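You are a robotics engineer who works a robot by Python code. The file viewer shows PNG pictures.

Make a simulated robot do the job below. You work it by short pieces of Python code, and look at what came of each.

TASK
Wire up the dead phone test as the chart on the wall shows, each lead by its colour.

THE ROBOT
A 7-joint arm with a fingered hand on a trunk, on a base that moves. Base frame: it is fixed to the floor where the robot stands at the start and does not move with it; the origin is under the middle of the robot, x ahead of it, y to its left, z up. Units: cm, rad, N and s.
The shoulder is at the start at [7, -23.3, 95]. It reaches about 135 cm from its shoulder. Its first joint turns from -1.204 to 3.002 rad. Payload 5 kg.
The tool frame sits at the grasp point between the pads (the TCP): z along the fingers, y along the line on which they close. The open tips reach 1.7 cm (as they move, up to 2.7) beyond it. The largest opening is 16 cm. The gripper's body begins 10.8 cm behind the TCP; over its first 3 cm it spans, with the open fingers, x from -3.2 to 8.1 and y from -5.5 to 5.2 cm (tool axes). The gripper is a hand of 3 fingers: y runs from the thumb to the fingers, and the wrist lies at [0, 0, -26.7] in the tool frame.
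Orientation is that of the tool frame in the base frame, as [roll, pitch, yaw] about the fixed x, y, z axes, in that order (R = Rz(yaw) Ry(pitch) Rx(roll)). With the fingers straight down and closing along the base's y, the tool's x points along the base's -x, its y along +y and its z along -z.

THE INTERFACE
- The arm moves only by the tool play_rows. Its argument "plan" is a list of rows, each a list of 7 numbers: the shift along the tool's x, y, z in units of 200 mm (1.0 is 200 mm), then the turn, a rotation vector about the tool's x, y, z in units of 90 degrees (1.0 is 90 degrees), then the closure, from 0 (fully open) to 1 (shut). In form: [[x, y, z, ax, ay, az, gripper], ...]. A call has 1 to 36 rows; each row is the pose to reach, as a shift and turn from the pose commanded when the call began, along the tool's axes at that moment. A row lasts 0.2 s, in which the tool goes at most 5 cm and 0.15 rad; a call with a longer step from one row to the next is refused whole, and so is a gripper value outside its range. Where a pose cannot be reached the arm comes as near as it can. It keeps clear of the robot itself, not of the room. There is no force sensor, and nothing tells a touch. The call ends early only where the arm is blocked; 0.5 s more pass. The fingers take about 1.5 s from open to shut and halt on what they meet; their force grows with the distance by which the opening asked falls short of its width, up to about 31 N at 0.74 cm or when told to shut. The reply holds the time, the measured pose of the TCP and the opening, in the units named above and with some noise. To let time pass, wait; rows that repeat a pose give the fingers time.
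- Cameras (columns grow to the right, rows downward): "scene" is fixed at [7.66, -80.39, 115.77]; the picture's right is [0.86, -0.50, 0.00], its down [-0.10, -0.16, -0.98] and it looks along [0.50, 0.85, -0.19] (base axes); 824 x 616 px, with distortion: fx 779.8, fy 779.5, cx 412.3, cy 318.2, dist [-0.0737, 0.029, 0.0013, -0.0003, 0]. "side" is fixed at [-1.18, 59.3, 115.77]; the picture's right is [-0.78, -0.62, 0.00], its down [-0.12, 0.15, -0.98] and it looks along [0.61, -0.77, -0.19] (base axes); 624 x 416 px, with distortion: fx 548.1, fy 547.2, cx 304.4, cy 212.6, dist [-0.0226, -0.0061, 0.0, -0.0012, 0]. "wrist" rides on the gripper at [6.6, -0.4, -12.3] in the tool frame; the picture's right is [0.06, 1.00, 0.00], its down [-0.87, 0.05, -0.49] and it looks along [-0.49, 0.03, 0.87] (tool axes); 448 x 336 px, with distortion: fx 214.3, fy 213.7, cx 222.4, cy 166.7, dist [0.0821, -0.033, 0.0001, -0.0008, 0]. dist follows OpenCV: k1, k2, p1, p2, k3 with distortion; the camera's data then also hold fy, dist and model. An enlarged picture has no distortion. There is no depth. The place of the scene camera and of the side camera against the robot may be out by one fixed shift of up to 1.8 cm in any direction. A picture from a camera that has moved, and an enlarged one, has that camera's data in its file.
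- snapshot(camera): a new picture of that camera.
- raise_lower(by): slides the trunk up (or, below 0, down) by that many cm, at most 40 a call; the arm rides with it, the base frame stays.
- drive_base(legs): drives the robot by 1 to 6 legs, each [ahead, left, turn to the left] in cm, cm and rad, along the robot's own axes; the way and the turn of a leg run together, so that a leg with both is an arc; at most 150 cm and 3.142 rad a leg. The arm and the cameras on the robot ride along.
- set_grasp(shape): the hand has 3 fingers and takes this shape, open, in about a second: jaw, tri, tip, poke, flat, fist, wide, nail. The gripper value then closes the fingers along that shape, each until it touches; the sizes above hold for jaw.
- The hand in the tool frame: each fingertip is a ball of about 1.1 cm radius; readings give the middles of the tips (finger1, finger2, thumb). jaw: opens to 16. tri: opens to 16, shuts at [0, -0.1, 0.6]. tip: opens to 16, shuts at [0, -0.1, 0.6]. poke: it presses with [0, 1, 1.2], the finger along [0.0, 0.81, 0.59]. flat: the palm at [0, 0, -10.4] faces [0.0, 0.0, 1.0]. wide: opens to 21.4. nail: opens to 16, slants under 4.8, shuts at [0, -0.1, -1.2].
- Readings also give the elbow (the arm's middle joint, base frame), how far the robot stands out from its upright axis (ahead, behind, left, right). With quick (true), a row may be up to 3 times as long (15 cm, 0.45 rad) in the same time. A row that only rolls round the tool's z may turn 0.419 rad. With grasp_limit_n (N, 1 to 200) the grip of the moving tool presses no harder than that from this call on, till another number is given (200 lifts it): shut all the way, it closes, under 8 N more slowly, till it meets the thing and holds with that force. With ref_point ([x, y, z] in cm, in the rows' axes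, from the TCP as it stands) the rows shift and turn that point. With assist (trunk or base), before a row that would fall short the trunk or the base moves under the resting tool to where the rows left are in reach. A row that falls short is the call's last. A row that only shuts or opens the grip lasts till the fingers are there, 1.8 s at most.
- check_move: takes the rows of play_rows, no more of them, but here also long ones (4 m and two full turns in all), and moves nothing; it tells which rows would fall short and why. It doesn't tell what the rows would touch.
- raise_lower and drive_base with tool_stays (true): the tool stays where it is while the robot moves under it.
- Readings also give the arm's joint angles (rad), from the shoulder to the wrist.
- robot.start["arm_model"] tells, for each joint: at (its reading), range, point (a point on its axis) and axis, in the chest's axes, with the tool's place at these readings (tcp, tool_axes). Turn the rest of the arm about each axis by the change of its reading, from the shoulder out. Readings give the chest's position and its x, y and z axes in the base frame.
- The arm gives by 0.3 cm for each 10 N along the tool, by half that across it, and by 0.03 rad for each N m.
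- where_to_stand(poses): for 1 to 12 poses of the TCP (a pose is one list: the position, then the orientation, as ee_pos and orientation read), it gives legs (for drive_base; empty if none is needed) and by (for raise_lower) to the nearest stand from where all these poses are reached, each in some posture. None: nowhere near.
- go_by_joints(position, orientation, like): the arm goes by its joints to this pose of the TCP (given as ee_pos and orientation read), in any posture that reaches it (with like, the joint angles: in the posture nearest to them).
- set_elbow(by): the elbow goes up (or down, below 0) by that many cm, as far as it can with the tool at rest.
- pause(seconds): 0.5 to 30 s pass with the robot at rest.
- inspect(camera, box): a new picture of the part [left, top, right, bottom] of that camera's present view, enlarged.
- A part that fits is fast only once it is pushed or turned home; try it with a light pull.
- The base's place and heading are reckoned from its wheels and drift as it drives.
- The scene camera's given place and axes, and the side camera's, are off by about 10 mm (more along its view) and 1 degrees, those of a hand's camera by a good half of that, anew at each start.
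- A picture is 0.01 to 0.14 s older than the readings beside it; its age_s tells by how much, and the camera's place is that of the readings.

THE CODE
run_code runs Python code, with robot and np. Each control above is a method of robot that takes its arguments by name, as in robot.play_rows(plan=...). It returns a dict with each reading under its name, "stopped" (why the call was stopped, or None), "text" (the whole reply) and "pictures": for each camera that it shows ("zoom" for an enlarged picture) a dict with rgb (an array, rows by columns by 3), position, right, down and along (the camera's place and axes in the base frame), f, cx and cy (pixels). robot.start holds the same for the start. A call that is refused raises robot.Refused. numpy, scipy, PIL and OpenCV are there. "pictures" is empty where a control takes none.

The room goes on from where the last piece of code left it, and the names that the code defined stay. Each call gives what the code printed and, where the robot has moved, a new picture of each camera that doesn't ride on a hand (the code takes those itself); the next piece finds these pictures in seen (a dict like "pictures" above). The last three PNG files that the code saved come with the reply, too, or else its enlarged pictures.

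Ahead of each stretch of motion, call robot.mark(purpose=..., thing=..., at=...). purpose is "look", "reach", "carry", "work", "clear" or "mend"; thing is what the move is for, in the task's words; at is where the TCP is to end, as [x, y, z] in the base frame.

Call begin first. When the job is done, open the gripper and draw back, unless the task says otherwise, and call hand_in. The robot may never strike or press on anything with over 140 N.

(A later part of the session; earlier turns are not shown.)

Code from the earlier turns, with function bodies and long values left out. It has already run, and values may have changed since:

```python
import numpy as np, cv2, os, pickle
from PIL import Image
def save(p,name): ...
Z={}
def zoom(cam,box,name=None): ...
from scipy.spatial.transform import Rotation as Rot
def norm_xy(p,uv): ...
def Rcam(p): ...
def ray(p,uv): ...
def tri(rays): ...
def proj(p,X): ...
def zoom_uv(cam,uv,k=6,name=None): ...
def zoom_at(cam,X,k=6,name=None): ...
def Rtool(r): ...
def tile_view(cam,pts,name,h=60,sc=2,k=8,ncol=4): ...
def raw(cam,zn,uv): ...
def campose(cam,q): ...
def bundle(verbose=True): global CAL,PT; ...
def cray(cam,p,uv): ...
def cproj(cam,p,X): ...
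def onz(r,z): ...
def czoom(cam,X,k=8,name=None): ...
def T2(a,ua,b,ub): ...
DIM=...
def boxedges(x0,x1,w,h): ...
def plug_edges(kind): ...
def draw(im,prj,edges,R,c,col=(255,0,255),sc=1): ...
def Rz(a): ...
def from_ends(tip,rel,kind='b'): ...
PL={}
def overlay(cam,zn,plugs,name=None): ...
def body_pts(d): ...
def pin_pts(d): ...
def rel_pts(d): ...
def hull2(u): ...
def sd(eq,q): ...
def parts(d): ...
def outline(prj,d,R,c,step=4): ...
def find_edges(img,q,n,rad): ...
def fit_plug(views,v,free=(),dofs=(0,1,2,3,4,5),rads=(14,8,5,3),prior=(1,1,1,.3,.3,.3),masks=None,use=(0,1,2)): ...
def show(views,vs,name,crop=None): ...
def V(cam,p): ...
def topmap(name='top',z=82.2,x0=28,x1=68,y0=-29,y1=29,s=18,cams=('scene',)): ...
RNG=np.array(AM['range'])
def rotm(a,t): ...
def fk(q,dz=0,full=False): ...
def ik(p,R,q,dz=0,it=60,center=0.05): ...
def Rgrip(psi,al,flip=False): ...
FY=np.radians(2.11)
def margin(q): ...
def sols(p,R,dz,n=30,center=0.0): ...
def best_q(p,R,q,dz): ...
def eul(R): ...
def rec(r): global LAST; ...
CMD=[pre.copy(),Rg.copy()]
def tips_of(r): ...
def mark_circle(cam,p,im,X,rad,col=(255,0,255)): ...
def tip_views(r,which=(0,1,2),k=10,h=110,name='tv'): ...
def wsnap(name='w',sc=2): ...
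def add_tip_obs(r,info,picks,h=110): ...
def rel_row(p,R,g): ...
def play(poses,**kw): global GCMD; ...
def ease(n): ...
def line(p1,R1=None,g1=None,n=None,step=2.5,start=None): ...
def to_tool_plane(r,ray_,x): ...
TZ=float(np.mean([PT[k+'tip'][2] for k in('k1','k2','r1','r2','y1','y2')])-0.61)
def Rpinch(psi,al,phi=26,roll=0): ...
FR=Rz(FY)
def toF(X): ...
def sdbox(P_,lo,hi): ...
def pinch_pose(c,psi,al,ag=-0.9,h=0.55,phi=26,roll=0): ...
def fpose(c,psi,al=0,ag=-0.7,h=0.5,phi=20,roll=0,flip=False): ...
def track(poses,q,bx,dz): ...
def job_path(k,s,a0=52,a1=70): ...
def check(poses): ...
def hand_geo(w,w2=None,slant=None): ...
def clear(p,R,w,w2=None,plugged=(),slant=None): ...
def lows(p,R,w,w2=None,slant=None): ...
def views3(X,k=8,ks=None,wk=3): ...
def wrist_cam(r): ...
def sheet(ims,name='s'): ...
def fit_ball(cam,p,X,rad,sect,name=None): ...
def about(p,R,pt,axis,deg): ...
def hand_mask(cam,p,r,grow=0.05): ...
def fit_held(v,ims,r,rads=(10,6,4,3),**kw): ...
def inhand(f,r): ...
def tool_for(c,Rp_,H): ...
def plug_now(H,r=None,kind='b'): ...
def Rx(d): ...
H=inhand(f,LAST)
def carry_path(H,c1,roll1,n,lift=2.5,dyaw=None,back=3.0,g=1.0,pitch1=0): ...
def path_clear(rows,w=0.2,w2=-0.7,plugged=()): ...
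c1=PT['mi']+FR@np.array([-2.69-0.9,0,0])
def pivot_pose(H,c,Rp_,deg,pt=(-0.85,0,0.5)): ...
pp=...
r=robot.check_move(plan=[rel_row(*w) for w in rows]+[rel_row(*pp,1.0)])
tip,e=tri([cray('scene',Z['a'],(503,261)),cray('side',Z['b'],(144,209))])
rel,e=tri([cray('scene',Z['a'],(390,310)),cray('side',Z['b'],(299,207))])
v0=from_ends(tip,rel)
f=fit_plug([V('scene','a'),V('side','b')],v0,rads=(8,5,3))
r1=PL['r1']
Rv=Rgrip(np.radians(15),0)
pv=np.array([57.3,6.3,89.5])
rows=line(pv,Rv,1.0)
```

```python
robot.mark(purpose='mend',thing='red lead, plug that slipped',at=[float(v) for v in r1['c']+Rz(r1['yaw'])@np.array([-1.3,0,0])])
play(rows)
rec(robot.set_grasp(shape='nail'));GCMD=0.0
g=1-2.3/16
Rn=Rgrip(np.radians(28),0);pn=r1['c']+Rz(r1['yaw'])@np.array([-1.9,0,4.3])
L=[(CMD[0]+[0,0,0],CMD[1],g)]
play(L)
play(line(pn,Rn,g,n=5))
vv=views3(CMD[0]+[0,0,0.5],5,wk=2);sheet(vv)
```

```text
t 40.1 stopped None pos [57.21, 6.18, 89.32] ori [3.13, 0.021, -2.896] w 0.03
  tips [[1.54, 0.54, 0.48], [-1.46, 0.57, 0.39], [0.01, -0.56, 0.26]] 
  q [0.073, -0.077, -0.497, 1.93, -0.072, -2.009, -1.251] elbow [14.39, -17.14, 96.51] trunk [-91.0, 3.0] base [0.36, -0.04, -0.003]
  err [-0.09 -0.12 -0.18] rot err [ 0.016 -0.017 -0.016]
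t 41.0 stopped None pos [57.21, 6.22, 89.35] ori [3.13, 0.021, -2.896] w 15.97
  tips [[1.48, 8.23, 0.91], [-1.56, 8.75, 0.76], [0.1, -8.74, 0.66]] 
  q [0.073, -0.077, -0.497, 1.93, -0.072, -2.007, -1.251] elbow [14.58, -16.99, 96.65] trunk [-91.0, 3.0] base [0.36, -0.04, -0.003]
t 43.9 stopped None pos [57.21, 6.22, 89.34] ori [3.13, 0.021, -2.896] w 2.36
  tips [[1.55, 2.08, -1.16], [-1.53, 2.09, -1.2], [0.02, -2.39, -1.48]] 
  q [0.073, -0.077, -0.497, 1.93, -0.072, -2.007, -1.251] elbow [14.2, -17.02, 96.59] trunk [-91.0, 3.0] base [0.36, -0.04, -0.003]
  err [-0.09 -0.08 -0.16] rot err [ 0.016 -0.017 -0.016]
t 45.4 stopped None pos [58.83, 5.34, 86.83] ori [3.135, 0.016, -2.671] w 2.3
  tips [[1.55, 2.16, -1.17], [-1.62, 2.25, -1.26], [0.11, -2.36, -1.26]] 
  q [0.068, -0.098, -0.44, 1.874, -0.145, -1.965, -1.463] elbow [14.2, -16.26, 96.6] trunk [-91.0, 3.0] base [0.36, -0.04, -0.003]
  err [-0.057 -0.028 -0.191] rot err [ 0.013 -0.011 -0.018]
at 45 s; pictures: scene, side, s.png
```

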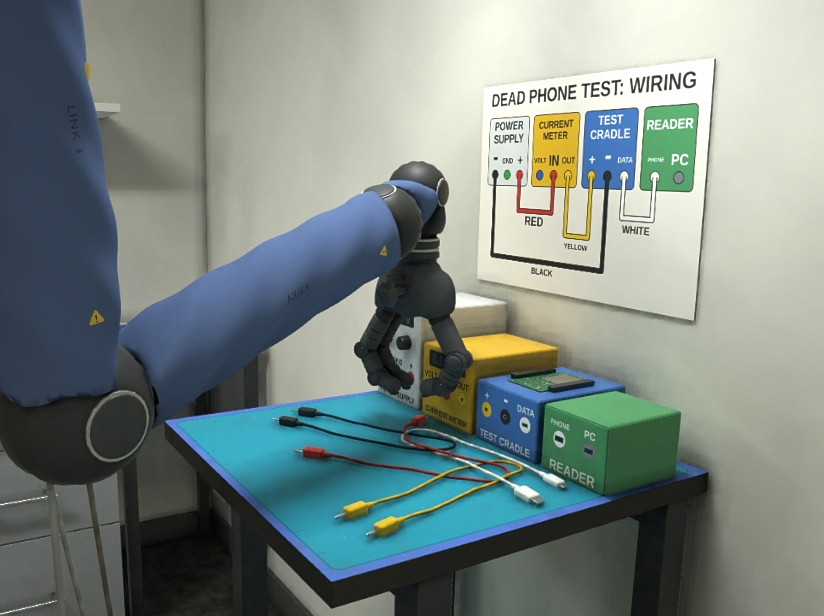

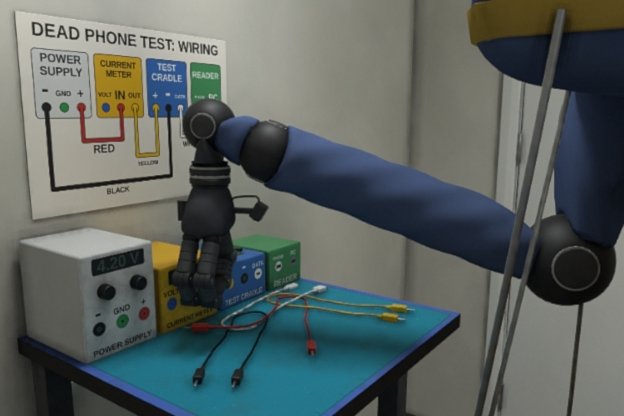

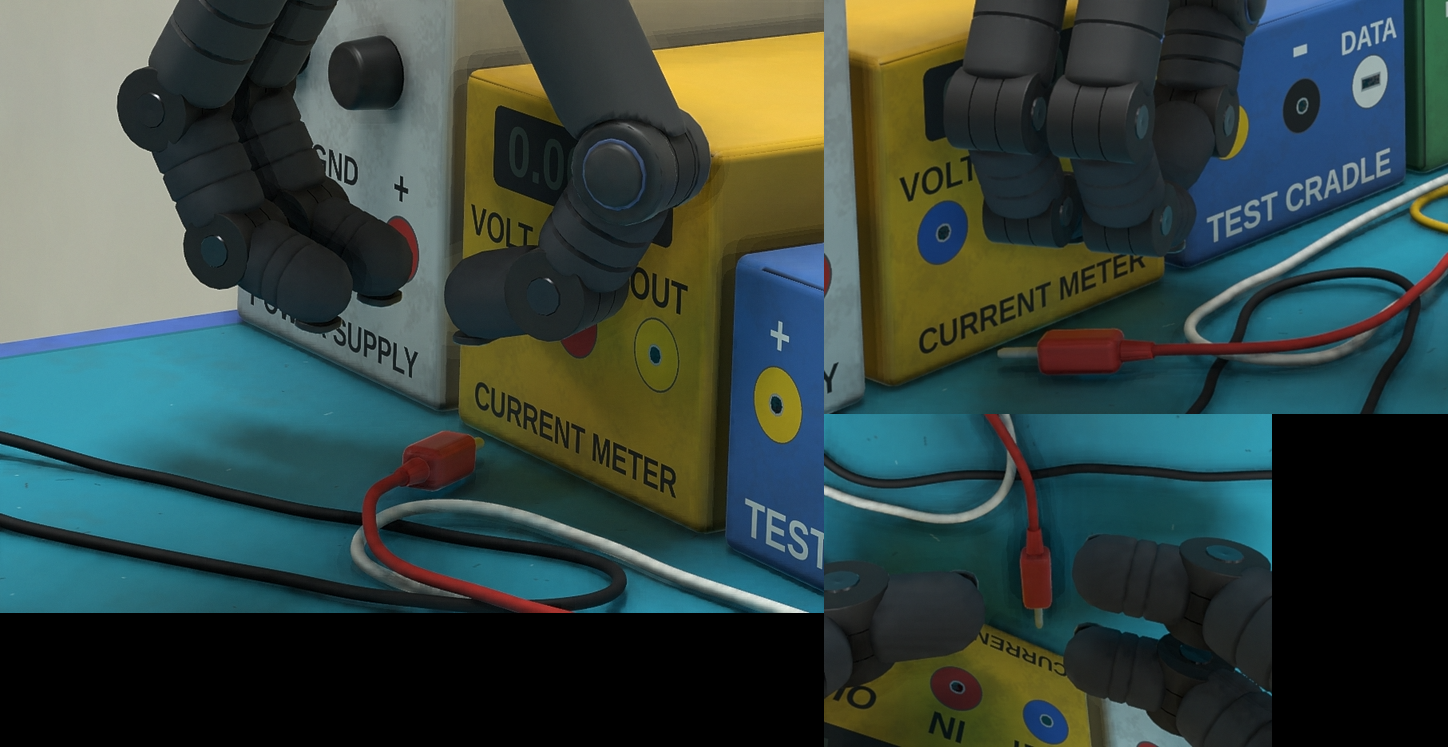

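```python
T=tips_of(LAST)
a=czoom('scene',T.mean(0),12,'a')
w=zoom_uv('wrist',proj(wrist_cam(LAST),T.mean(0))[0],4,'wz')
im=a['rgb'].copy()
for i in range(3): mark_circle('scene',a,im,T[i],[1.03,1.03,1.15][i])
Image.fromarray(im).save('a.png')
```

```text
at 45 s; pictures: wz.png, a.png
```

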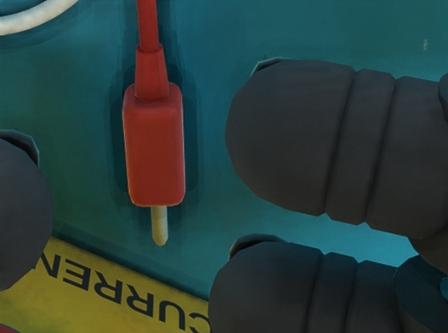

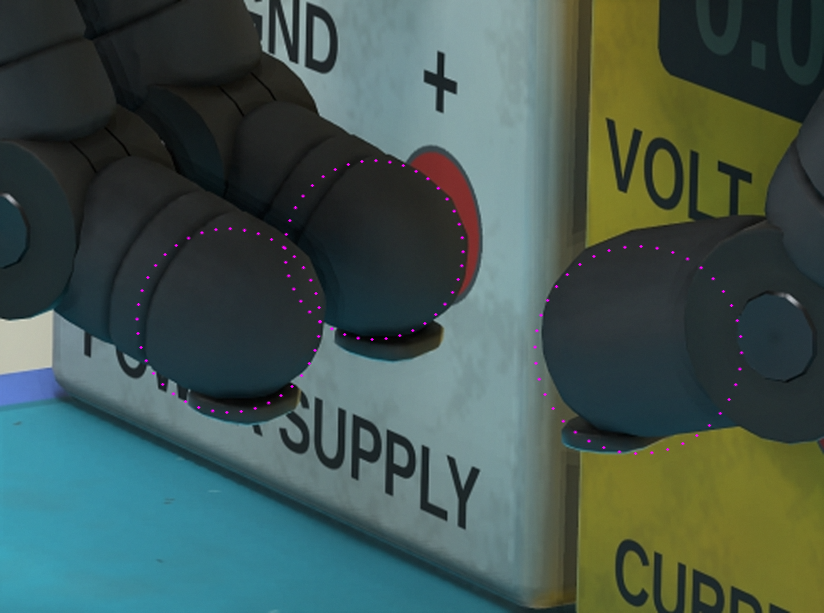

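```python
DZ=57
def selfmotion(p,R,q,sgn=1,n=120):
    out=[];prev=None
    for k in range(n):
        pp,RR,P_,A_=fk(q,DZ,True);J=np.vstack([np.cross(A_,pp-P_).T/50,A_.T]);nv=np.linalg.svd(J)[2][-1]
        if prev is None:
            e1=fk(q+nv*0.01,DZ,True)[2][3][2]-P_[3][2];nv=nv*np.sign(e1)*sgn
        elif nv@prev<0: nv=-nv
        prev=nv;q,e=ik(p,R,np.clip(q+nv*0.05,RNG[:,0],RNG[:,1]),DZ,4,0)
        out.append((q.copy(),fk(q,DZ,True)[2][3],e))
    return out
qn=np.array(LAST['joint angles']);p_,R_=fk(qn,DZ);print(p_,LAST['ee_pos'])
for sg in(1,-1):
    print(sg)
    for q,el,e in selfmotion(p_,R_,qn,sg,90)[::8]: print('  ',q,el,round(margin(q),2),round(e,2))
```

```text
[58.633  5.504 86.873] [58.83, 5.34, 86.83]
1
   [ 0.063 -0.111 -0.422  1.873 -0.185 -1.966 -1.443] [ 13.959 -15.605  96.539] 0.04 0.0
   [ 0.031 -0.22  -0.281  1.863 -0.503 -1.987 -1.285] [ 12.365 -10.068  97.422] 0.02 0.0
   [ 0.022 -0.287 -0.2    1.853 -0.679 -2.007 -1.201] [11.933 -6.75  98.299] 0.0 0.0
   [ 0.022 -0.287 -0.2    1.853 -0.679 -2.007 -1.201] [11.933 -6.75  98.299] 0.0 0.0
   [ 0.022 -0.287 -0.2    1.853 -0.679 -2.007 -1.201] [11.933 -6.75  98.299] 0.0 0.0
   [ 0.022 -0.287 -0.2    1.853 -0.679 -2.007 -1.201] [11.933 -6.75  98.299] 0.0 0.0
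   [ 0.022 -0.287 -0.2    1.853 -0.679 -2.007 -1.201] [11.933 -6.75  98.299] 0.0 0.0
   [ 0.022 -0.287 -0.2    1.853 -0.679 -2.007 -1.201] [11.933 -6.75  98.299] 0.0 0.0
   [ 0.022 -0.287 -0.2    1.853 -0.679 -2.007 -1.201] [11.933 -6.75  98.299] 0.0 0.0
   [ 0.022 -0.287 -0.2    1.853 -0.679 -2.007 -1.201] [11.933 -6.75  98.299] 0.0 0.0
   [ 0.022 -0.287 -0.2    1.853 -0.679 -2.007 -1.201] [11.933 -6.75  98.299] 0.0 0.0
   [ 0.022 -0.287 -0.2    1.853 -0.679 -2.007 -1.201] [11.933 -6.75  98.299] 0.0 0.0
-1
   [ 0.074 -0.085 -0.458  1.874 -0.105 -1.964 -1.483] [ 14.522 -16.9    96.446] 0.04 0.0
   [ 0.13   0.009 -0.6    1.873  0.214 -1.967 -1.643] [ 17.427 -21.709  96.564] 0.04 0.0
   [ 0.208  0.091 -0.75   1.862  0.53  -1.989 -1.799] [ 21.345 -25.906  97.481] 0.02 0.0
   [ 0.253  0.127 -0.826  1.853  0.679 -2.007 -1.871] [ 23.567 -27.701  98.23 ] 0.0 0.0
   [ 0.253  0.127 -0.826  1.853  0.679 -2.007 -1.871] [ 23.567 -27.701  98.23 ] 0.0 0.0
   [ 0.253  0.127 -0.826  1.853  0.679 -2.007 -1.871] [ 23.567 -27.701  98.23 ] 0.0 0.0
   [ 0.253  0.127 -0.826  1.853  0.679 -2.007 -1.871] [ 23.567 -27.701  98.23 ] 0.0 0.0
   [ 0.253  0.127 -0.826  1.853  0.679 -2.007 -1.871] [ 23.567 -27.701  98.23 ] 0.0 0.0
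   [ 0.253  0.127 -0.826  1.853  0.679 -2.007 -1.871] [ 23.567 -27.701  98.23 ] 0.0 0.0
   [ 0.253  0.127 -0.826  1.853  0.679 -2.007 -1.871] [ 23.567 -27.701  98.23 ] 0.0 0.0
   [ 0.253  0.127 -0.826  1.853  0.679 -2.007 -1.871] [ 23.567 -27.701  98.23 ] 0.0 0.0
   [ 0.253  0.127 -0.826  1.853  0.679 -2.007 -1.871] [ 23.567 -27.701  98.23 ] 0.0 0.0
at 45 s; pictures: none, as the robot has not moved
```

```python
SL=(np.radians(70),np.radians(80))
_hg=hand_geo
def hand_geo(w,w2=None,slant=None,wt=None):
    out=[];w2=w if w2 is None else w2;wt=w if wt is None else wt
    def chain(x,tip,mcp,l1,l2,l3,sg,r,lab,slant):
        tip=np.array(tip);dd=np.array([-sg*np.sin(slant),np.cos(slant)]);dip=tip-l3*dd;v=dip-mcp;D=np.linalg.norm(v);u=v/D
        a=(D*D+l1*l1-l2*l2)/(2*D);h=np.sqrt(max(l1*l1-a*a,0));n=np.array([u[1],-u[0]])*sg;pip=mcp+a*u+h*n
        for A,B,rr,l in((tip,dip,r,'d'),(dip,pip,r+0.08,'m'),(pip,mcp,r+0.15,'p')):
            for t in np.linspace(0,1,7): q=A+(B-A)*t;out.append((x,q[0],q[1],rr,lab+l))
        for J,rr in((dip,r+0.08),(pip,r+0.2)):
            for an in np.linspace(0,2*np.pi,12,endpoint=False):
                for s in(-1,1): out.append((x+s*(r+0.25),J[0]+rr*np.cos(an),J[1]+rr*np.sin(an),0.02,lab+'drum'))
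        do=np.array([sg*np.cos(slant),np.sin(slant)])
        for s in(-0.42,0.42):
            q=tip+do*(r-0.08)+dd*0.88;out.append((x+s,q[0],q[1],0.1,lab+'nail'))
    sf,stt=SL if slant is None else slant
    chain(1.5,(1.1+w/2,-1.2),np.array([3.6,-11.]),6.2,4.2,2.6,1,1.03,'f1',sf)
    chain(-1.5,(1.1+w2/2,-1.2),np.array([3.6,-11.]),6.2,4.2,2.6,1,1.03,'f2',sf)
    chain(0,(-1.2-wt/2,-1.25),np.array([-3.3,-11.05]),6.4,4.2,2.4,-1,1.15,'t',stt)
    for x in(-1.7,1.7):
        for y in(-3.8,0,3.8):
            for z in(-12.3,-15): out.append((x,y,z,1.8,'palm'))
    for dx in(-.6,.6):
        for dy in(-.8,.8):
            for dz_ in(-.6,.6): out.append((7.1+dx,-0.4+dy,-13.2+dz_,0.8,'cam'))
    for z in(-19,-22,-26.7): out.append((0,0,z,4.2,'wrist'))
    return np.array([o[:4] for o in out]),[o[4] for o in out]
def draw_hand(cam,p,r,name):
    ft=np.array(r['fingertips']);G,lab=hand_geo(2*(ft[0,1]-1.1),2*(ft[1,1]-1.1),wt=2*(-ft[2,1]-1.2));X=G[:,:3]@Rtool(r).T+np.array(r['ee_pos']);im=p['rgb'].copy()
    for x,g,l in zip(X,G,lab):
        u=cproj(cam,p,x)[0];rad=g[3]*p['f']/np.linalg.norm(x-CAL[cam][1])
        cv2.circle(im,tuple(np.round(u).astype(int)),max(1,int(rad)) if g[3]<0.5 or l in('palm','cam') else 2,(255,0,255) if g[3]<0.5 else (0,255,0),1)
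    return im
a=czoom('scene',CMD[0]+[0,0,6],3.5);b=czoom('side',CMD[0]+[0,0,6],3.2)
sheet([draw_hand('scene',a,LAST,''),draw_hand('side',b,LAST,''),np.zeros((1,1,3),np.uint8)])
off=np.array(LAST['ee_pos'])-p_
for tgt,lean in(([56,5,92],0),([52,3,98],0)):
    R=Rgrip(np.radians(28),np.radians(lean));q1,e=ik(np.array(tgt,float),R,[1.35,0.4,-2.0,1.9,-1.1,-0.7,0.7],DZ,60);print(tgt,q1,e,margin(q1),fk(q1,DZ,True)[2][3])
    for s in np.linspace(0,1,9):
        pp,RR=fk(qn*(1-s)+q1*s,DZ);print('    ',pp+off,RR[:,2],clear(pp+off,RR,2.3))
```

```text
[56, 5, 92] [ 1.478  0.243 -2.014  1.929 -1.161 -0.243  1.167] 4.759566813688206e-14 0.30526968785194875 [ 61.984 -33.533 145.137]
     [58.83  5.34 86.83] [ 0.013  0.01  -1.   ] {'meter': (0.7, 'tdrum')}
     [67.994 15.601 96.507] [ 0.373  0.098 -0.923] {'supply': (-1.38, 'f1nail')}
     [ 70.816  26.463 105.518] [ 0.583  0.276 -0.764] {}
     [ 68.127  35.716 110.87 ] [ 0.615  0.478 -0.627] {}
     [ 62.446  41.054 110.977] [ 0.509  0.629 -0.587] {}
     [ 56.876  40.706 106.37 ] [ 0.343  0.666 -0.662] {}
     [53.79  33.96  99.495] [ 0.189  0.558 -0.808] {}
     [53.91  21.404 93.715] [ 0.079  0.319 -0.944] {}
     [56.197  4.836 91.957] [-0. -0. -1.] {}
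[52, 3, 98] [ 1.591  0.26  -2.034  2.099 -1.159 -0.208  1.302] 4.737277008356744e-14 0.3073598223522036 [ 62.195 -34.547 151.295]
     [58.83  5.34 86.83] [ 0.013  0.01  -1.   ] {'meter': (0.7, 'tdrum')}
     [68.695 15.77  98.486] [ 0.403  0.112 -0.908] {'supply': (0.54, 'f1nail')}
     [ 71.189  26.911 109.542] [ 0.622  0.31  -0.719] {}
     [ 67.36   36.367 116.393] [ 0.637  0.532 -0.558] {}
     [ 60.277  41.654 117.145] [ 0.504  0.694 -0.514] {}
     [ 53.604  40.913 112.468] [ 0.316  0.73  -0.606] {}
     [ 49.985  33.473 105.264] [ 0.158  0.608 -0.778] {}
     [50.006 20.098 99.375] [ 0.061  0.345 -0.937] {}
     [52.197  2.836 97.957] [ 0.  0. -1.] {}
at 45 s; pictures: s.png
```

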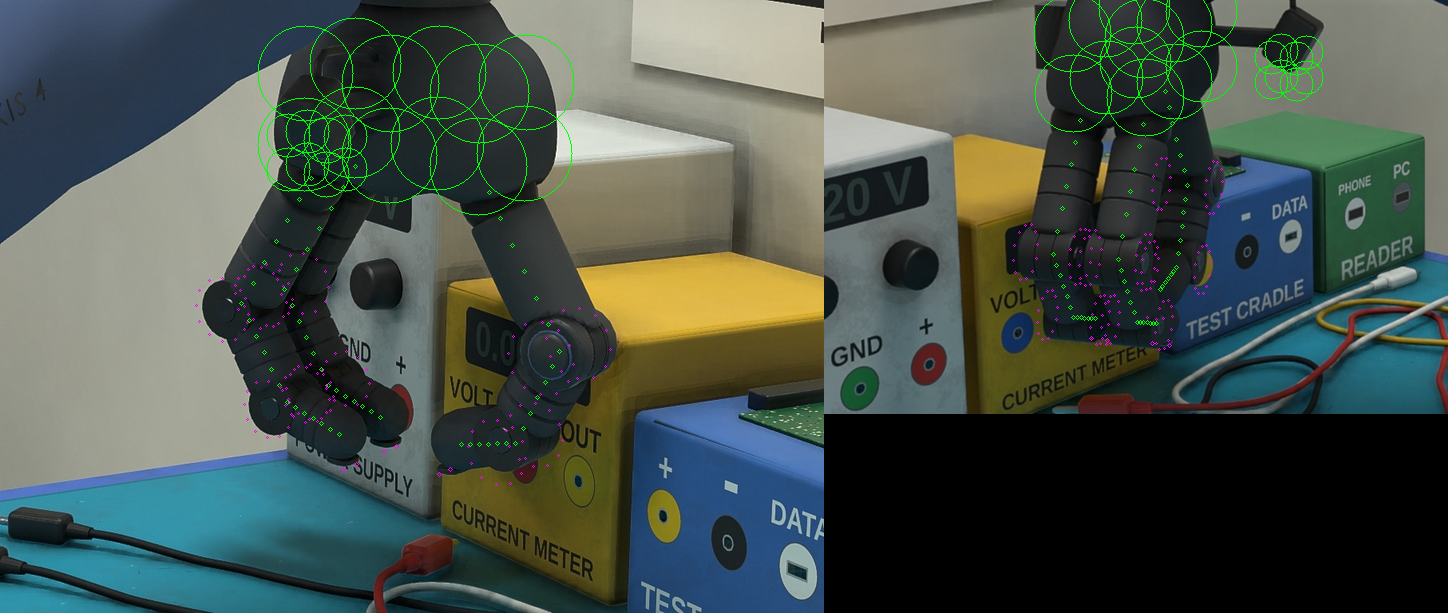

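```python
def manifold(p,R,q,sgn,n=260):
    out=[];prev=None
    for k in range(n):
        pp,RR,P_,A_=fk(q,DZ,True);J=np.vstack([np.cross(A_,pp-P_).T/50,A_.T]);nv=np.linalg.svd(J)[2][-1]
        if prev is None:
            e1=fk(q+nv*0.01,DZ,True)[2][3][1]-P_[3][1];nv=nv*np.sign(-e1)*sgn
        elif nv@prev<0: nv=-nv
        prev=nv;q=q+nv*0.05
        if margin(q)<0: break
        q,e=ik(p,R,q,DZ,2,0);out.append((q.copy(),fk(q,DZ,True)[2][3],e))
    return out
for tgt,psi,lean,roll in(([56,5,88],28,15,0),([56,5,88],28,30,0),([56,5,88],28,0,20),([56,5,88],28,15,15),([56,5,88],60,25,0)):
    R=Rz(np.radians(psi))@Rx(roll)@Rgrip(0,np.radians(lean));q=qn.copy()
    for s in np.linspace(0,1,6)[1:]:
        q,e=ik(p_+(np.array(tgt)-p_)*s,Rot.from_rotvec(Rot.from_matrix(R@R_.T).as_rotvec()*s).as_matrix()@R_,q,DZ,10,0)
    m=manifold(np.array(tgt,float),R,q,1);print(tgt,psi,lean,roll,len(m),round(e,2))
    for q,el,e in m[::max(1,len(m)//7)]+m[-1:]: print('     ',q,el,round(margin(q),2))
```

```text
[56, 5, 88] 28 15 0 41 0.0
      [-0.053  0.005 -0.491  2.05  -0.122 -1.74  -1.454] [  7.381 -21.85   95.593] 0.27
      [-0.022  0.058 -0.572  2.05   0.081 -1.74  -1.559] [  8.956 -24.567  95.618] 0.27
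      [ 0.016  0.106 -0.654  2.048  0.283 -1.744 -1.664] [ 10.931 -27.037  95.828] 0.26
      [ 0.062  0.151 -0.74   2.042  0.484 -1.753 -1.767] [ 13.304 -29.273  96.236] 0.25
      [ 0.117  0.191 -0.829  2.034  0.683 -1.767 -1.866] [ 16.078 -31.297  96.874] 0.24
      [ 0.181  0.228 -0.924  2.024  0.88  -1.788 -1.96 ] [ 19.258 -33.13   97.792] 0.22
      [ 0.255  0.262 -1.026  2.012  1.072 -1.817 -2.045] [ 22.848 -34.792  99.064] 0.19
      [ 0.341  0.293 -1.138  1.997  1.259 -1.854 -2.117] [ 26.839 -36.275 100.779] 0.15
      [ 0.438  0.318 -1.262  1.982  1.437 -1.9   -2.172] [ 31.177 -37.519 103.024] 0.03
      [ 0.438  0.318 -1.262  1.982  1.437 -1.9   -2.172] [ 31.177 -37.519 103.024] 0.03
[56, 5, 88] 28 30 0 95 0.0
      [-0.11   0.163 -0.557  2.121 -0.17  -1.416 -1.289] [  4.097 -30.503  96.106] 0.39
      [-0.056  0.192 -0.522  2.11  -0.63  -1.409 -0.836] [  7.221 -32.239  96.279] 0.4
      [ 0.054  0.249 -0.568  2.091 -1.036 -1.379 -0.351] [ 13.19  -35.221  97.183] 0.42
      [ 0.282  0.396 -0.826  2.08  -1.211 -1.288  0.121] [ 24.205 -42.45  101.772] 0.26
      [ 0.613  0.519 -1.239  2.086 -1.125 -1.171  0.439] [ 37.115 -48.128 111.242] 0.34
      [ 0.974  0.522 -1.68   2.095 -0.968 -1.067  0.685] [ 48.641 -48.077 123.119] 0.42
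      [ 1.317  0.39  -2.105  2.105 -0.769 -0.975  0.924] [ 58.028 -41.685 136.629] 0.41
      [ 1.593  0.124 -2.48   2.114 -0.525 -0.896  1.182] [ 63.105 -27.977 150.13 ] 0.09
      [ 1.644  0.046 -2.557  2.115 -0.463 -0.882  1.244] [ 63.311 -23.868 152.833] 0.01
[56, 5, 88] 28 0 20 1 3.74
      [-0.003 -0.237 -0.242  1.904  0.251 -2.007 -2.029] [10.512 -9.295 97.466] 0.0
      [-0.003 -0.237 -0.242  1.904  0.251 -2.007 -2.029] [10.512 -9.295 97.466] 0.0
[56, 5, 88] 28 15 15 39 0.0
      [-0.149 -0.344 -0.13   2.035 -0.074 -1.784 -1.895] [ 2.918 -3.957 99.18 ] 0.06
      [-0.137 -0.279 -0.209  2.034  0.13  -1.785 -1.997] [ 3.366 -7.124 98.088] 0.12
      [-0.116 -0.215 -0.288  2.031  0.333 -1.791 -2.099] [  4.327 -10.305  97.173] 0.19
      [-0.086 -0.152 -0.366  2.025  0.537 -1.803 -2.198] [  5.801 -13.512  96.453] 0.2
      [-0.047 -0.088 -0.447  2.016  0.739 -1.821 -2.294] [  7.792 -16.769  95.964] 0.19
      [ 0.    -0.024 -0.533  2.004  0.938 -1.846 -2.383] [ 10.306 -20.11   95.761] 0.16
      [ 0.058  0.043 -0.625  1.99   1.134 -1.881 -2.463] [ 13.353 -23.558  95.928] 0.13
      [ 0.127  0.111 -0.728  1.974  1.324 -1.926 -2.528] [ 16.93  -27.097  96.575] 0.08
      [ 0.174  0.153 -0.796  1.964  1.433 -1.958 -2.559] [ 19.315 -29.223  97.242] 0.03
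[56, 5, 88] 60 25 0 23 0.0
      [-0.21  -0.39  -0.085  2.072 -0.163 -1.666 -2.496] [ -0.064  -1.708 100.388] 0.01
      [-0.207 -0.358 -0.128  2.072 -0.04  -1.665 -2.565] [-0.086 -3.2   99.789] 0.04
      [-0.202 -0.327 -0.17   2.072  0.082 -1.665 -2.634] [ 0.054 -4.691 99.217] 0.07
      [-0.194 -0.296 -0.212  2.071  0.204 -1.667 -2.703] [ 0.358 -6.186 98.672] 0.1
      [-0.183 -0.266 -0.253  2.069  0.327 -1.67  -2.772] [ 0.825 -7.689 98.154] 0.14
      [-0.169 -0.235 -0.294  2.066  0.449 -1.675 -2.84 ] [ 1.458 -9.208 97.665] 0.16
      [-0.152 -0.204 -0.334  2.062  0.572 -1.681 -2.907] [  2.255 -10.751  97.21 ] 0.09
      [-0.133 -0.173 -0.376  2.057  0.694 -1.689 -2.974] [  3.22  -12.333  96.794] 0.03
      [-0.126 -0.162 -0.39   2.055  0.735 -1.692 -2.995] [  3.58  -12.871  96.665] 0.01
at 45 s; pictures: none, as the robot has not moved
```

```python
def lin_check(q0,q1,n=16):
    P_=[];mc=9
    for s in np.linspace(0,1,n):
        pp,RR=fk(q0*(1-s)+q1*s,DZ);P_.append(pp+off)
        c=clear(pp+off,RR,2.3)
        if s>0 and c: mc=min(mc,min(v[0] for v in c.values()))
    P_=np.array(P_);d=(P_[-1]-P_[0]);d/=np.linalg.norm(d);dev=np.linalg.norm(np.cross(P_-P_[0],d),axis=1).max()
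    return round(mc,2),round(dev,1),P_.max(0),P_.min(0)
for tgt,psi,lean in(([54,3,89],28,30),([54,3,89],15,25),([52,0,90],20,25)):
    R=Rgrip(np.radians(psi),np.radians(lean));q,e=ik(np.array(tgt,float),R,[0.054,0.249,-0.568,2.091,-1.036,-1.379,-0.351],DZ,30,0)
    m=manifold(np.array(tgt,float),R,q,1);print(tgt,psi,lean,e)
    for q,el,e in m[:50:8]: print('     ',q,el,round(margin(q),2),lin_check(qn,q))
```

```text
[54, 3, 89] 28 30 8.51312778049824e-14
      [-0.026  0.189 -0.446  2.146 -1.194 -1.406 -0.328] [  9.009 -32.32   96.327] 0.27 (0.03, np.float64(3.6), array([60.92 ,  5.34 , 89.041]), array([54.197,  2.671, 86.83 ]))
      [ 0.082  0.272 -0.559  2.136 -1.357 -1.364 -0.02 ] [ 14.689 -36.509  97.669] 0.11 (-0.74, np.float64(4.5), array([62.314,  5.34 , 89.874]), array([54.197,  2.836, 86.83 ]))
      [ 0.247  0.404 -0.779  2.137 -1.345 -1.294  0.222] [ 22.518 -43.001 101.436] 0.12 (-1.71, np.float64(6.2), array([64.03 ,  5.652, 91.545]), array([54.197,  2.836, 86.83 ]))
      [ 0.445  0.508 -1.037  2.142 -1.258 -1.225  0.396] [ 30.591 -47.833 106.98 ] 0.21 (-1.76, np.float64(9.1), array([65.647,  8.519, 93.89 ]), array([54.197,  2.836, 86.83 ]))
      [ 0.663  0.563 -1.308  2.148 -1.154 -1.163  0.541] [ 38.244 -50.255 113.511] 0.31 (-2.3, np.float64(13.0), array([66.838, 12.479, 96.748]), array([54.197,  2.836, 86.83 ]))
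      [ 0.889  0.568 -1.583  2.154 -1.041 -1.108  0.673] [ 45.333 -50.402 120.715] 0.36 (-2.02, np.float64(17.9), array([67.503, 17.277, 99.892]), array([54.197,  2.836, 86.83 ]))
      [ 1.111  0.523 -1.854  2.16  -0.919 -1.056  0.803] [ 51.804 -48.259 128.542] 0.35 (-2.39, np.float64(23.7), array([ 67.529,  22.901, 103.348]), array([54.197,  2.836, 86.83 ]))
[54, 3, 89] 15 25 8.35427558371035e-14
      [-0.098 -0.035 -0.312  2.117 -1.244 -1.652 -0.313] [  5.134 -20.208  95.693] 0.22 (1.05, np.float64(1.5), array([59.049,  5.34 , 88.957]), array([54.197,  2.836, 86.83 ]))
      [-0.079  0.084 -0.434  2.134 -0.921 -1.616 -0.471] [  6.034 -26.467  95.668] 0.38 (1.12, np.float64(1.8), array([58.973,  5.34 , 88.957]), array([54.197,  2.74 , 86.83 ]))
      [-0.055  0.177 -0.548  2.147 -0.598 -1.596 -0.651] [  7.205 -31.282  96.134] 0.37 (1.15, np.float64(1.9), array([58.92 ,  5.34 , 88.957]), array([54.197,  2.541, 86.829]))
      [-0.02   0.251 -0.665  2.154 -0.275 -1.586 -0.838] [  8.898 -35.048  96.833] 0.36 (1.14, np.float64(1.8), array([58.907,  5.34 , 88.957]), array([54.197,  2.65 , 86.83 ]))
      [ 0.029  0.31  -0.787  2.156  0.047 -1.584 -1.028] [ 11.259 -37.936  97.659] 0.36 (1.08, np.float64(1.4), array([58.957,  5.34 , 88.957]), array([54.197,  2.836, 86.83 ]))
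      [ 0.094  0.354 -0.916  2.153  0.366 -1.588 -1.216] [ 14.352 -40.03   98.6  ] 0.36 (0.91, np.float64(1.2), array([59.103,  5.34 , 88.957]), array([54.197,  2.836, 86.83 ]))
      [ 0.176  0.385 -1.053  2.144  0.682 -1.6   -1.398] [ 18.221 -41.419  99.737] 0.37 (0.7, np.float64(2.2), array([59.366,  5.824, 89.284]), array([54.197,  2.836, 86.83 ]))
[52, 0, 90] 20 25 5.4183684874115875e-14
      [-0.2   -0.191 -0.103  2.191 -1.325 -1.643 -0.59 ] [ -0.249 -12.333  97.145] 0.14 (1.05, np.float64(1.5), array([58.859,  5.34 , 89.957]), array([52.197, -0.164, 86.83 ]))
      [-0.199 -0.047 -0.235  2.206 -1.004 -1.606 -0.72 ] [ -0.469 -19.811  96.188] 0.31 (1.23, np.float64(1.4), array([58.83 ,  5.34 , 89.957]), array([52.197, -0.164, 86.83 ]))
      [-0.188  0.068 -0.357  2.217 -0.679 -1.584 -0.88 ] [  0.025 -25.858  96.068] 0.3 (1.35, np.float64(1.7), array([58.83 ,  5.34 , 89.957]), array([52.197, -0.164, 86.766]))
      [-0.163  0.164 -0.478  2.224 -0.354 -1.573 -1.052] [  1.312 -30.826  96.366] 0.29 (1.41, np.float64(1.9), array([58.83 ,  5.34 , 89.957]), array([52.197, -0.164, 86.669]))
      [-0.121  0.245 -0.603  2.227 -0.03  -1.569 -1.228] [  3.489 -34.915  96.888] 0.29 (1.39, np.float64(1.7), array([58.83 ,  5.34 , 89.957]), array([52.197, -0.164, 86.713]))
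      [-0.06   0.313 -0.736  2.225  0.291 -1.571 -1.403] [  6.6   -38.218  97.573] 0.29 (1.3, np.float64(1.2), array([58.83 ,  5.34 , 89.957]), array([52.197, -0.164, 86.83 ]))
      [ 0.023  0.367 -0.879  2.219  0.609 -1.581 -1.572] [ 10.659 -40.811  98.472] 0.29 (1.11, np.float64(0.8), array([58.83 ,  5.34 , 89.957]), array([52.197, -0.164, 86.83 ]))
at 45 s; pictures: none, as the robot has not moved
```

```python
R=Rgrip(np.radians(12),np.radians(36));rows=line(np.array([57.0,5,87.5]),R,None);print(len(rows),path_clear(rows,2.3,2.3))
play(rows)
qn=np.array(LAST['joint angles']);p_,R_=fk(qn,DZ)
for sg in(1,-1):
    m=manifold(p_,R_,qn,sg)
    for q,el,e in m[::max(1,len(m)//5)]+m[-1:]: print(sg,'     ',q,el,round(margin(q),2))
```

```text
7 ({'meter': (1.13, 'tdrum')}, np.float64(0.352361625448765), np.float64(0.12194611840536718))
t 47.5 stopped None pos [56.98, 4.89, 87.32] ori [3.131, 0.645, -2.951] w 2.3
  tips [[1.55, 2.16, -1.17], [-1.62, 2.25, -1.26], [0.11, -2.36, -1.26]] 
  q [0.555, 0.546, -1.496, 2.098, 0.237, -1.421, -0.457] elbow [33.65, -49.49, 109.49] trunk [-91.0, 3.0] base [0.36, -0.04, -0.003]
  err [-0.02 -0.11 -0.18] rot err [ 0.012 -0.015 -0.013]
1       [ 0.559  0.548 -1.493  2.098  0.201 -1.421 -0.423] [ 33.744 -49.376 109.696] 0.41
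1       [ 0.616  0.546 -1.455  2.096 -0.341 -1.42   0.091] [ 36.238 -49.31  111.341] 0.42
1       [ 0.708  0.502 -1.473  2.078 -0.856 -1.403  0.624] [ 40.494 -47.091 113.319] 0.44
1       [ 0.929  0.419 -1.694  2.057 -1.201 -1.33   1.181] [ 49.077 -42.756 119.854] 0.27
1       [ 1.279  0.232 -2.123  2.06  -1.158 -1.182  1.611] [ 59.516 -33.141 134.019] 0.31
1       [ 1.571 -0.106 -2.522  2.074 -0.93  -1.026  1.962] [ 62.645 -15.207 148.786] 0.04
1       [ 1.587 -0.133 -2.545  2.075 -0.911 -1.017  1.984] [ 62.457 -13.78  149.609] 0.02
-1       [ 0.551  0.544 -1.498  2.097  0.273 -1.421 -0.491] [ 33.46  -49.209 109.415] 0.42
-1       [ 0.49   0.502 -1.505  2.084  0.729 -1.41  -0.948] [ 31.288 -47.087 106.95 ] 0.43
-1       [ 0.365  0.422 -1.401  2.063  1.108 -1.37  -1.435] [ 26.45  -42.966 102.801] 0.36
-1       [ 0.109  0.269 -1.095  2.055  1.217 -1.261 -1.88 ] [ 14.729 -35.051  97.341] 0.25
-1       [-0.157  0.005 -0.741  2.065  1.081 -1.119 -2.219] [  1.003 -21.066  95.944] 0.39
-1       [-0.352 -0.352 -0.434  2.078  0.853 -0.988 -2.521] [ -7.742  -2.485 101.717] 0.05
-1       [-0.364 -0.382 -0.411  2.079  0.833 -0.979 -2.544] [ -8.075  -1.    102.462] 0.02
at 48 s; pictures: scene, side
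```

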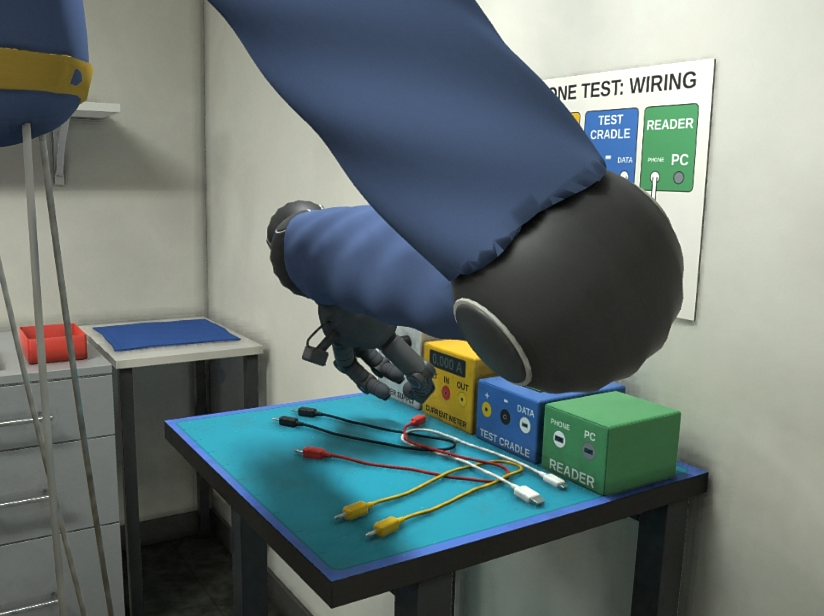

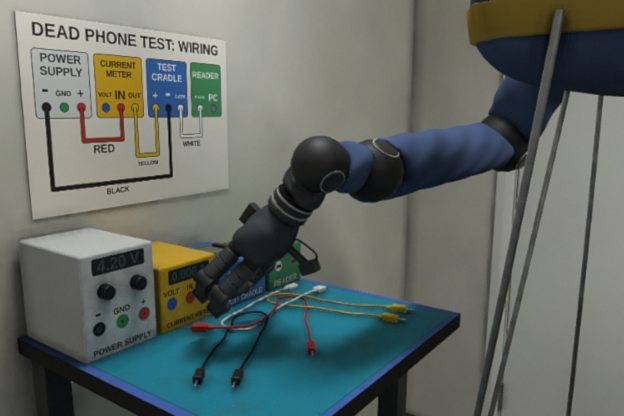

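```python
CMD[1]=Rot.from_rotvec([0.0137,-0.0143,-0.0157]).as_matrix()@CMD[1];CMD[0]=CMD[0]+[-0.05,-0.08,-0.12]
rec(robot.set_elbow(by=24));print(LAST['text'])
def nail_pose(v,a_t=-1.05,phi=4,h=0.0,bt=0.15,flip=False):
    """upright grasp: thumb at a_t along the plug; h = height of the nails over the mat"""
    yaw=v['yaw'];Rp=Rz(yaw);R=Rgrip(yaw+np.radians(phi if flip else -phi),0,flip)
    c=v['c'].copy();c[2]=TZ+h
    pt=c+Rp@np.array([a_t,0,0])
    return pt-R@np.array([0,bt,0.02]),R
p,R=nail_pose(r1,h=1.6);print(p,lows(p,R,2.3),clear(p,R,2.3),clear(*nail_pose(r1),2.3))
rows=line(p,R,None,n=10);print(path_clear(rows,2.3,2.3))
print(robot.check_move(plan=[rel_row(*w) for w in rows])['text'])
```

```text
t 51.3 stopped None pos [57.05, 4.94, 87.26] ori [3.128, 0.649, -2.952] w 2.3
  tips [[1.55, 2.16, -1.17], [-1.62, 2.25, -1.26], [0.11, -2.36, -1.26]] 
  q [1.234, 0.271, -2.066, 2.061, -1.166, -1.21, 1.546] elbow [58.28, -35.11, 132.06] trunk [-91.0, 3.0] base [0.36, -0.04, -0.003]
clock: 51.3
ee_pos: [57.05, 4.94, 87.26]
orientation: [3.128, 0.649, -2.952]
gripper_width: 2.3
shape: nail
fingertips: [[1.55, 2.16, -1.17], [-1.62, 2.25, -1.26], [0.11, -2.36, -1.26]]
joint angles: [1.234, 0.271, -2.066, 2.061, -1.166, -1.21, 1.546]
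elbow: [58.28, -35.11, 132.06]
trunk travel left (down, up): [-91.0, 3.0]
robot x, y, heading: [0.36, -0.04, -0.003]
stands out: [68.5, 28.0, 28.0, 44.2]
chest position: [0.71, -0.16, 152.02]
chest axes: [[1.0, -0.0005, -0.0043], [0.0005, 1.0, 0.0014], [0.0043, -0.0014, 1.0]]
[59.678  5.687 83.689] [('f1nail', 1.53), ('f2nail', 1.53), ('tnail', 1.56), ('td', 1.72), ('f1d', 1.79), ('f2d', 1.79), ('tdrum', 2.04)] {'meter': (-0.28, 'tdrum'), 'cradle': (0.91, 'tp')} {'table': (-0.07, 'f1nail'), 'meter': (-0.28, 'tdrum'), 'cradle': (0.91, 'tp')}
({'meter': (-0.28, 'tdrum'), 'cradle': (0.88, 'tdrum')}, np.float64(0.5769571299711298), np.float64(0.0879416606129796))
every row is in reach
fingertips at the last pose, as now bent (base frame): [[57.3, 7.0, 84.8], [60.0, 8.4, 84.8], [60.8, 3.7, 84.9]]
at 51 s; pictures: scene, side
```

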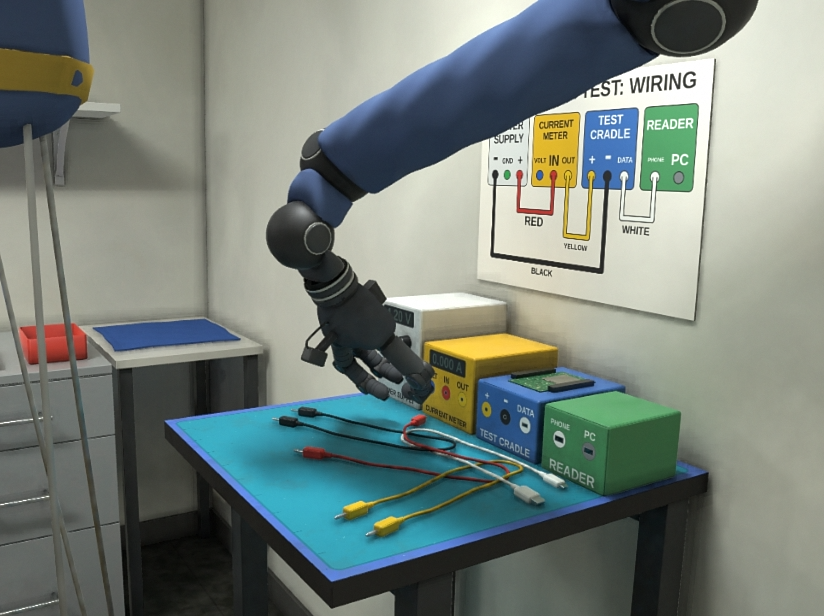

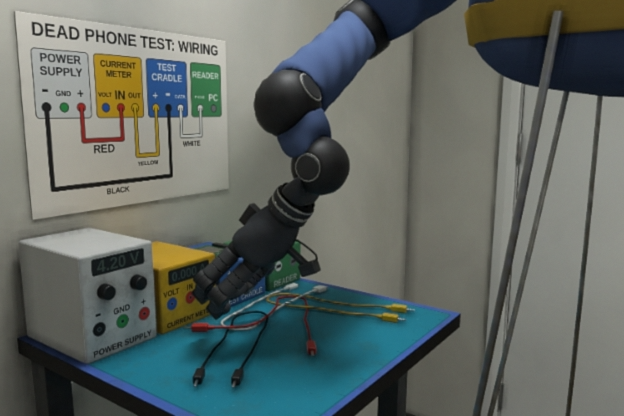

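```python
def nail_pose(v,a_t=-1.1,phi=9,h=0.0,bt=0.1,flip=False):
    """upright grasp: thumb touches at a_t along the plug; h = height of the nails over the mat"""
    yaw=v['yaw'];Rp=Rz(yaw);R=Rgrip(yaw+np.radians(phi if flip else -phi),0,flip);W=DIM[v['kind']]['W']
    c=v['c'].copy();c[2]=TZ+h;s=1 if flip else -1
    th=c+Rp@np.array([a_t,s*(W/2+1.0),0])
    return th-R@np.array([0,-(W/2+1.0)+bt,0.05]),R
g=1-2.0/16
p,R=nail_pose(r1,a_t=-1.2,phi=10,h=0.5);print(p,clear(p,R,2.0));print((np.array([[1.5,1.6,-1.2],[-1.5,1.6,-1.2],[0,-1.5,-1.25]])@R.T+p-r1['c'])@Rz(r1['yaw']))
mid=(p+[-0.5,0,2.2],R,g)
rows=line(*mid,n=8)+line(p,R,g,n=4,start=mid);rows=[(a,b,g) for a,b,_ in rows];print(path_clear(rows,2.1,2.1))
play(rows)
print('tips in plug frame',(tips_of(LAST)-r1['c'])@Rz(r1['yaw']))
vv=views3(r1['c']+[0,0,1.5],7,wk=4);sheet(vv)
```

```text
[59.767  5.775 82.619] {'table': (0.46, 'f1nail'), 'meter': (0.25, 'tdrum'), 'cradle': (0.79, 'tdrum')}
[[-2.137  1.713  1.099]
 [ 0.817  1.192  1.099]
 [-1.198 -1.6    1.149]]
({'meter': (0.25, 'tdrum'), 'cradle': (0.77, 'tdrum'), 'table': (0.46, 'f1nail')}, np.float64(0.6697805290027874), np.float64(0.10384490709461694))
t 54.1 stopped None pos [59.7, 5.77, 82.52] ori [3.14, 0.003, -2.756] w 1.95
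  tips [[1.43, 2.09, -1.14], [-1.54, 2.08, -1.19], [0.01, -2.19, -1.24]] 
  q [1.3, 0.237, -1.96, 1.723, -1.159, -0.333, 1.084] elbow [60.26, -32.91, 135.74] trunk [-91.0, 3.0] base [0.36, -0.04, -0.003]
  err [-0.067 -0.005 -0.099] rot err [ 0.003 -0.002  0.   ]
tips in plug frame [[-2.047  2.214  0.938]
 [ 0.876  1.689  0.997]
 [-1.391 -2.248  1.036]]
at 54 s; pictures: scene, side, s.png
```

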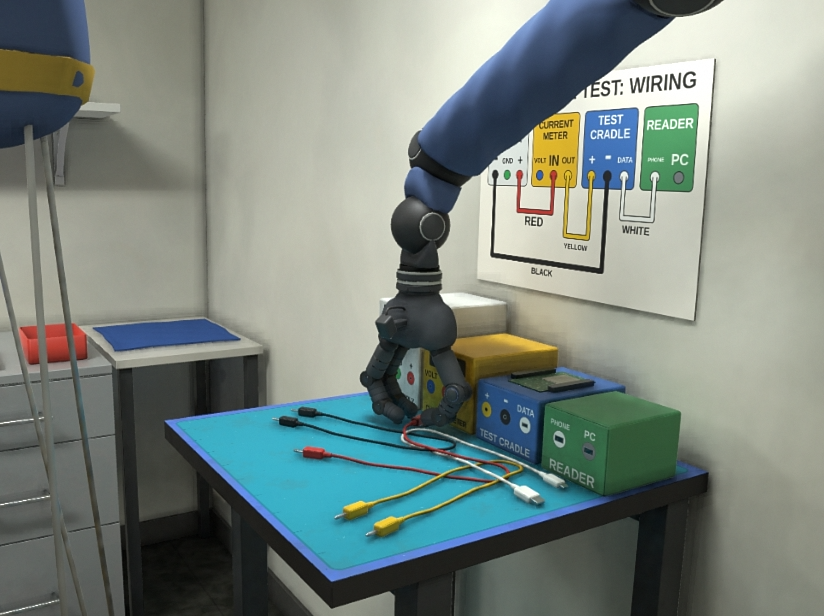

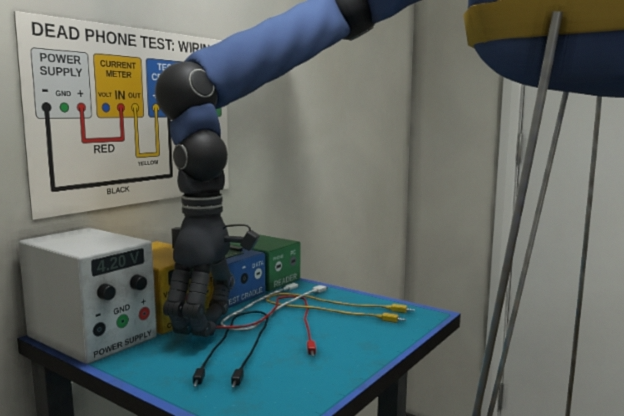

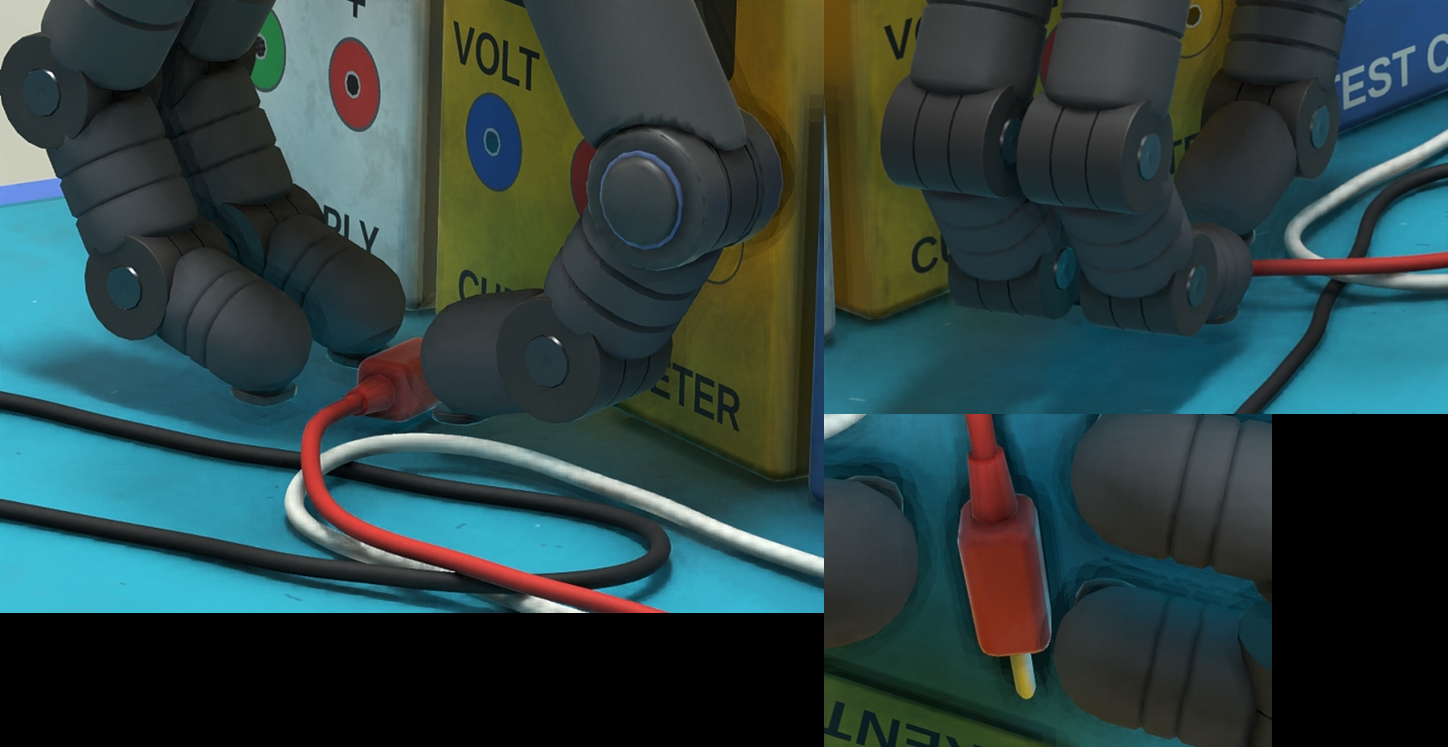

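```python
W_=np.array([onz(cray('scene',vv[0],u),82.55) for u in((300,485),(330,455),(400,438),(480,440),(560,462),(640,495))])
def nail_pose(v,a_t=-1.1,phi=8,h=0.0,bt=0.1,flip=False):
    """upright grasp: thumb touches at a_t along the plug; phi>0 swings the finger side back"""
    yaw=v['yaw'];Rp=Rz(yaw);R=Rgrip(yaw+np.radians(-phi if flip else phi),0,flip);W=DIM[v['kind']]['W']
    c=v['c'].copy();c[2]=TZ+h;s=1 if flip else -1
    th=c+Rp@np.array([a_t,s*(W/2+1.0),0])
    return th-R@np.array([0,-(W/2+1.0)+bt,0.05]),R
p,R=nail_pose(r1,a_t=-1.35,phi=-7,h=-0.05);print(p,clear(p,R,2.0))
print('white in tool frame',(W_-p)@R)
print((np.array([[1.5,2.08,-1.2],[-1.5,2.08,-1.2],[0,-2.19,-1.25]])@R.T+p-r1['c'])@Rz(r1['yaw']))
```

```text
[59.568  5.664 82.069] {'table': (-0.09, 'f1nail'), 'meter': (0.09, 'tdrum'), 'cradle': (0.88, 'tdrum')}
white in tool frame [[ 5.044 -1.438 -0.481]
 [ 3.264 -0.89  -0.481]
 [ 1.605 -1.37  -0.481]
 [ 0.768 -2.641 -0.481]
 [ 0.944 -4.547 -0.481]
 [ 1.655 -6.736 -0.481]]
[[-2.401  2.136  0.549]
 [ 0.576  1.77   0.549]
 [-1.433 -2.285  0.599]]
at 54 s; pictures: none, as the robot has not moved
```

```python
p=p+[0.05,0,0.0]
play(line(p,R,None,n=3))
print('tips in plug frame',(tips_of(LAST)-r1['c'])@Rz(r1['yaw']))
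play([(p,R,1.0)],grasp_limit_n=5)
print('tips in plug frame',(tips_of(LAST)-r1['c'])@Rz(r1['yaw']))
vv=views3(r1['c']+[0,0,0.8],10,wk=4);sheet(vv)
```

```text
t 55.0 stopped None pos [59.75, 5.8, 81.98] ori [3.138, -0.001, -2.705] w 1.95
  tips [[1.43, 2.09, -1.14], [-1.54, 2.08, -1.19], [0.01, -2.19, -1.24]] 
  q [1.299, 0.237, -1.969, 1.714, -1.145, -0.33, 1.023] elbow [59.93, -33.05, 135.68] trunk [-91.0, 3.0] base [0.36, -0.04, -0.003]
  err [ 0.132  0.136 -0.089] rot err [ 0.003  0.002 -0.001]
tips in plug frame [[-2.101  2.154  0.408]
 [ 0.846  1.778  0.455]
 [-1.218 -2.269  0.491]]
t 56.1 stopped None pos [59.75, 5.81, 81.98] ori [3.138, 0.0, -2.706] w 0.51
  tips [[1.45, 1.17, -1.04], [-1.59, 1.42, -1.12], [-0.06, -1.6, -1.4]] 
  q [1.299, 0.237, -1.969, 1.714, -1.145, -0.33, 1.023] elbow [59.93, -33.05, 135.68] trunk [-91.0, 3.0] base [0.36, -0.04, -0.003]
  err [ 0.132  0.146 -0.089] rot err [ 0.003  0.002 -0.002]
tips in plug frame [[-2.228  1.253  0.303]
 [ 0.819  1.124  0.384]
 [-1.074 -1.684  0.653]]
at 56 s; pictures: scene, side, s.png
```

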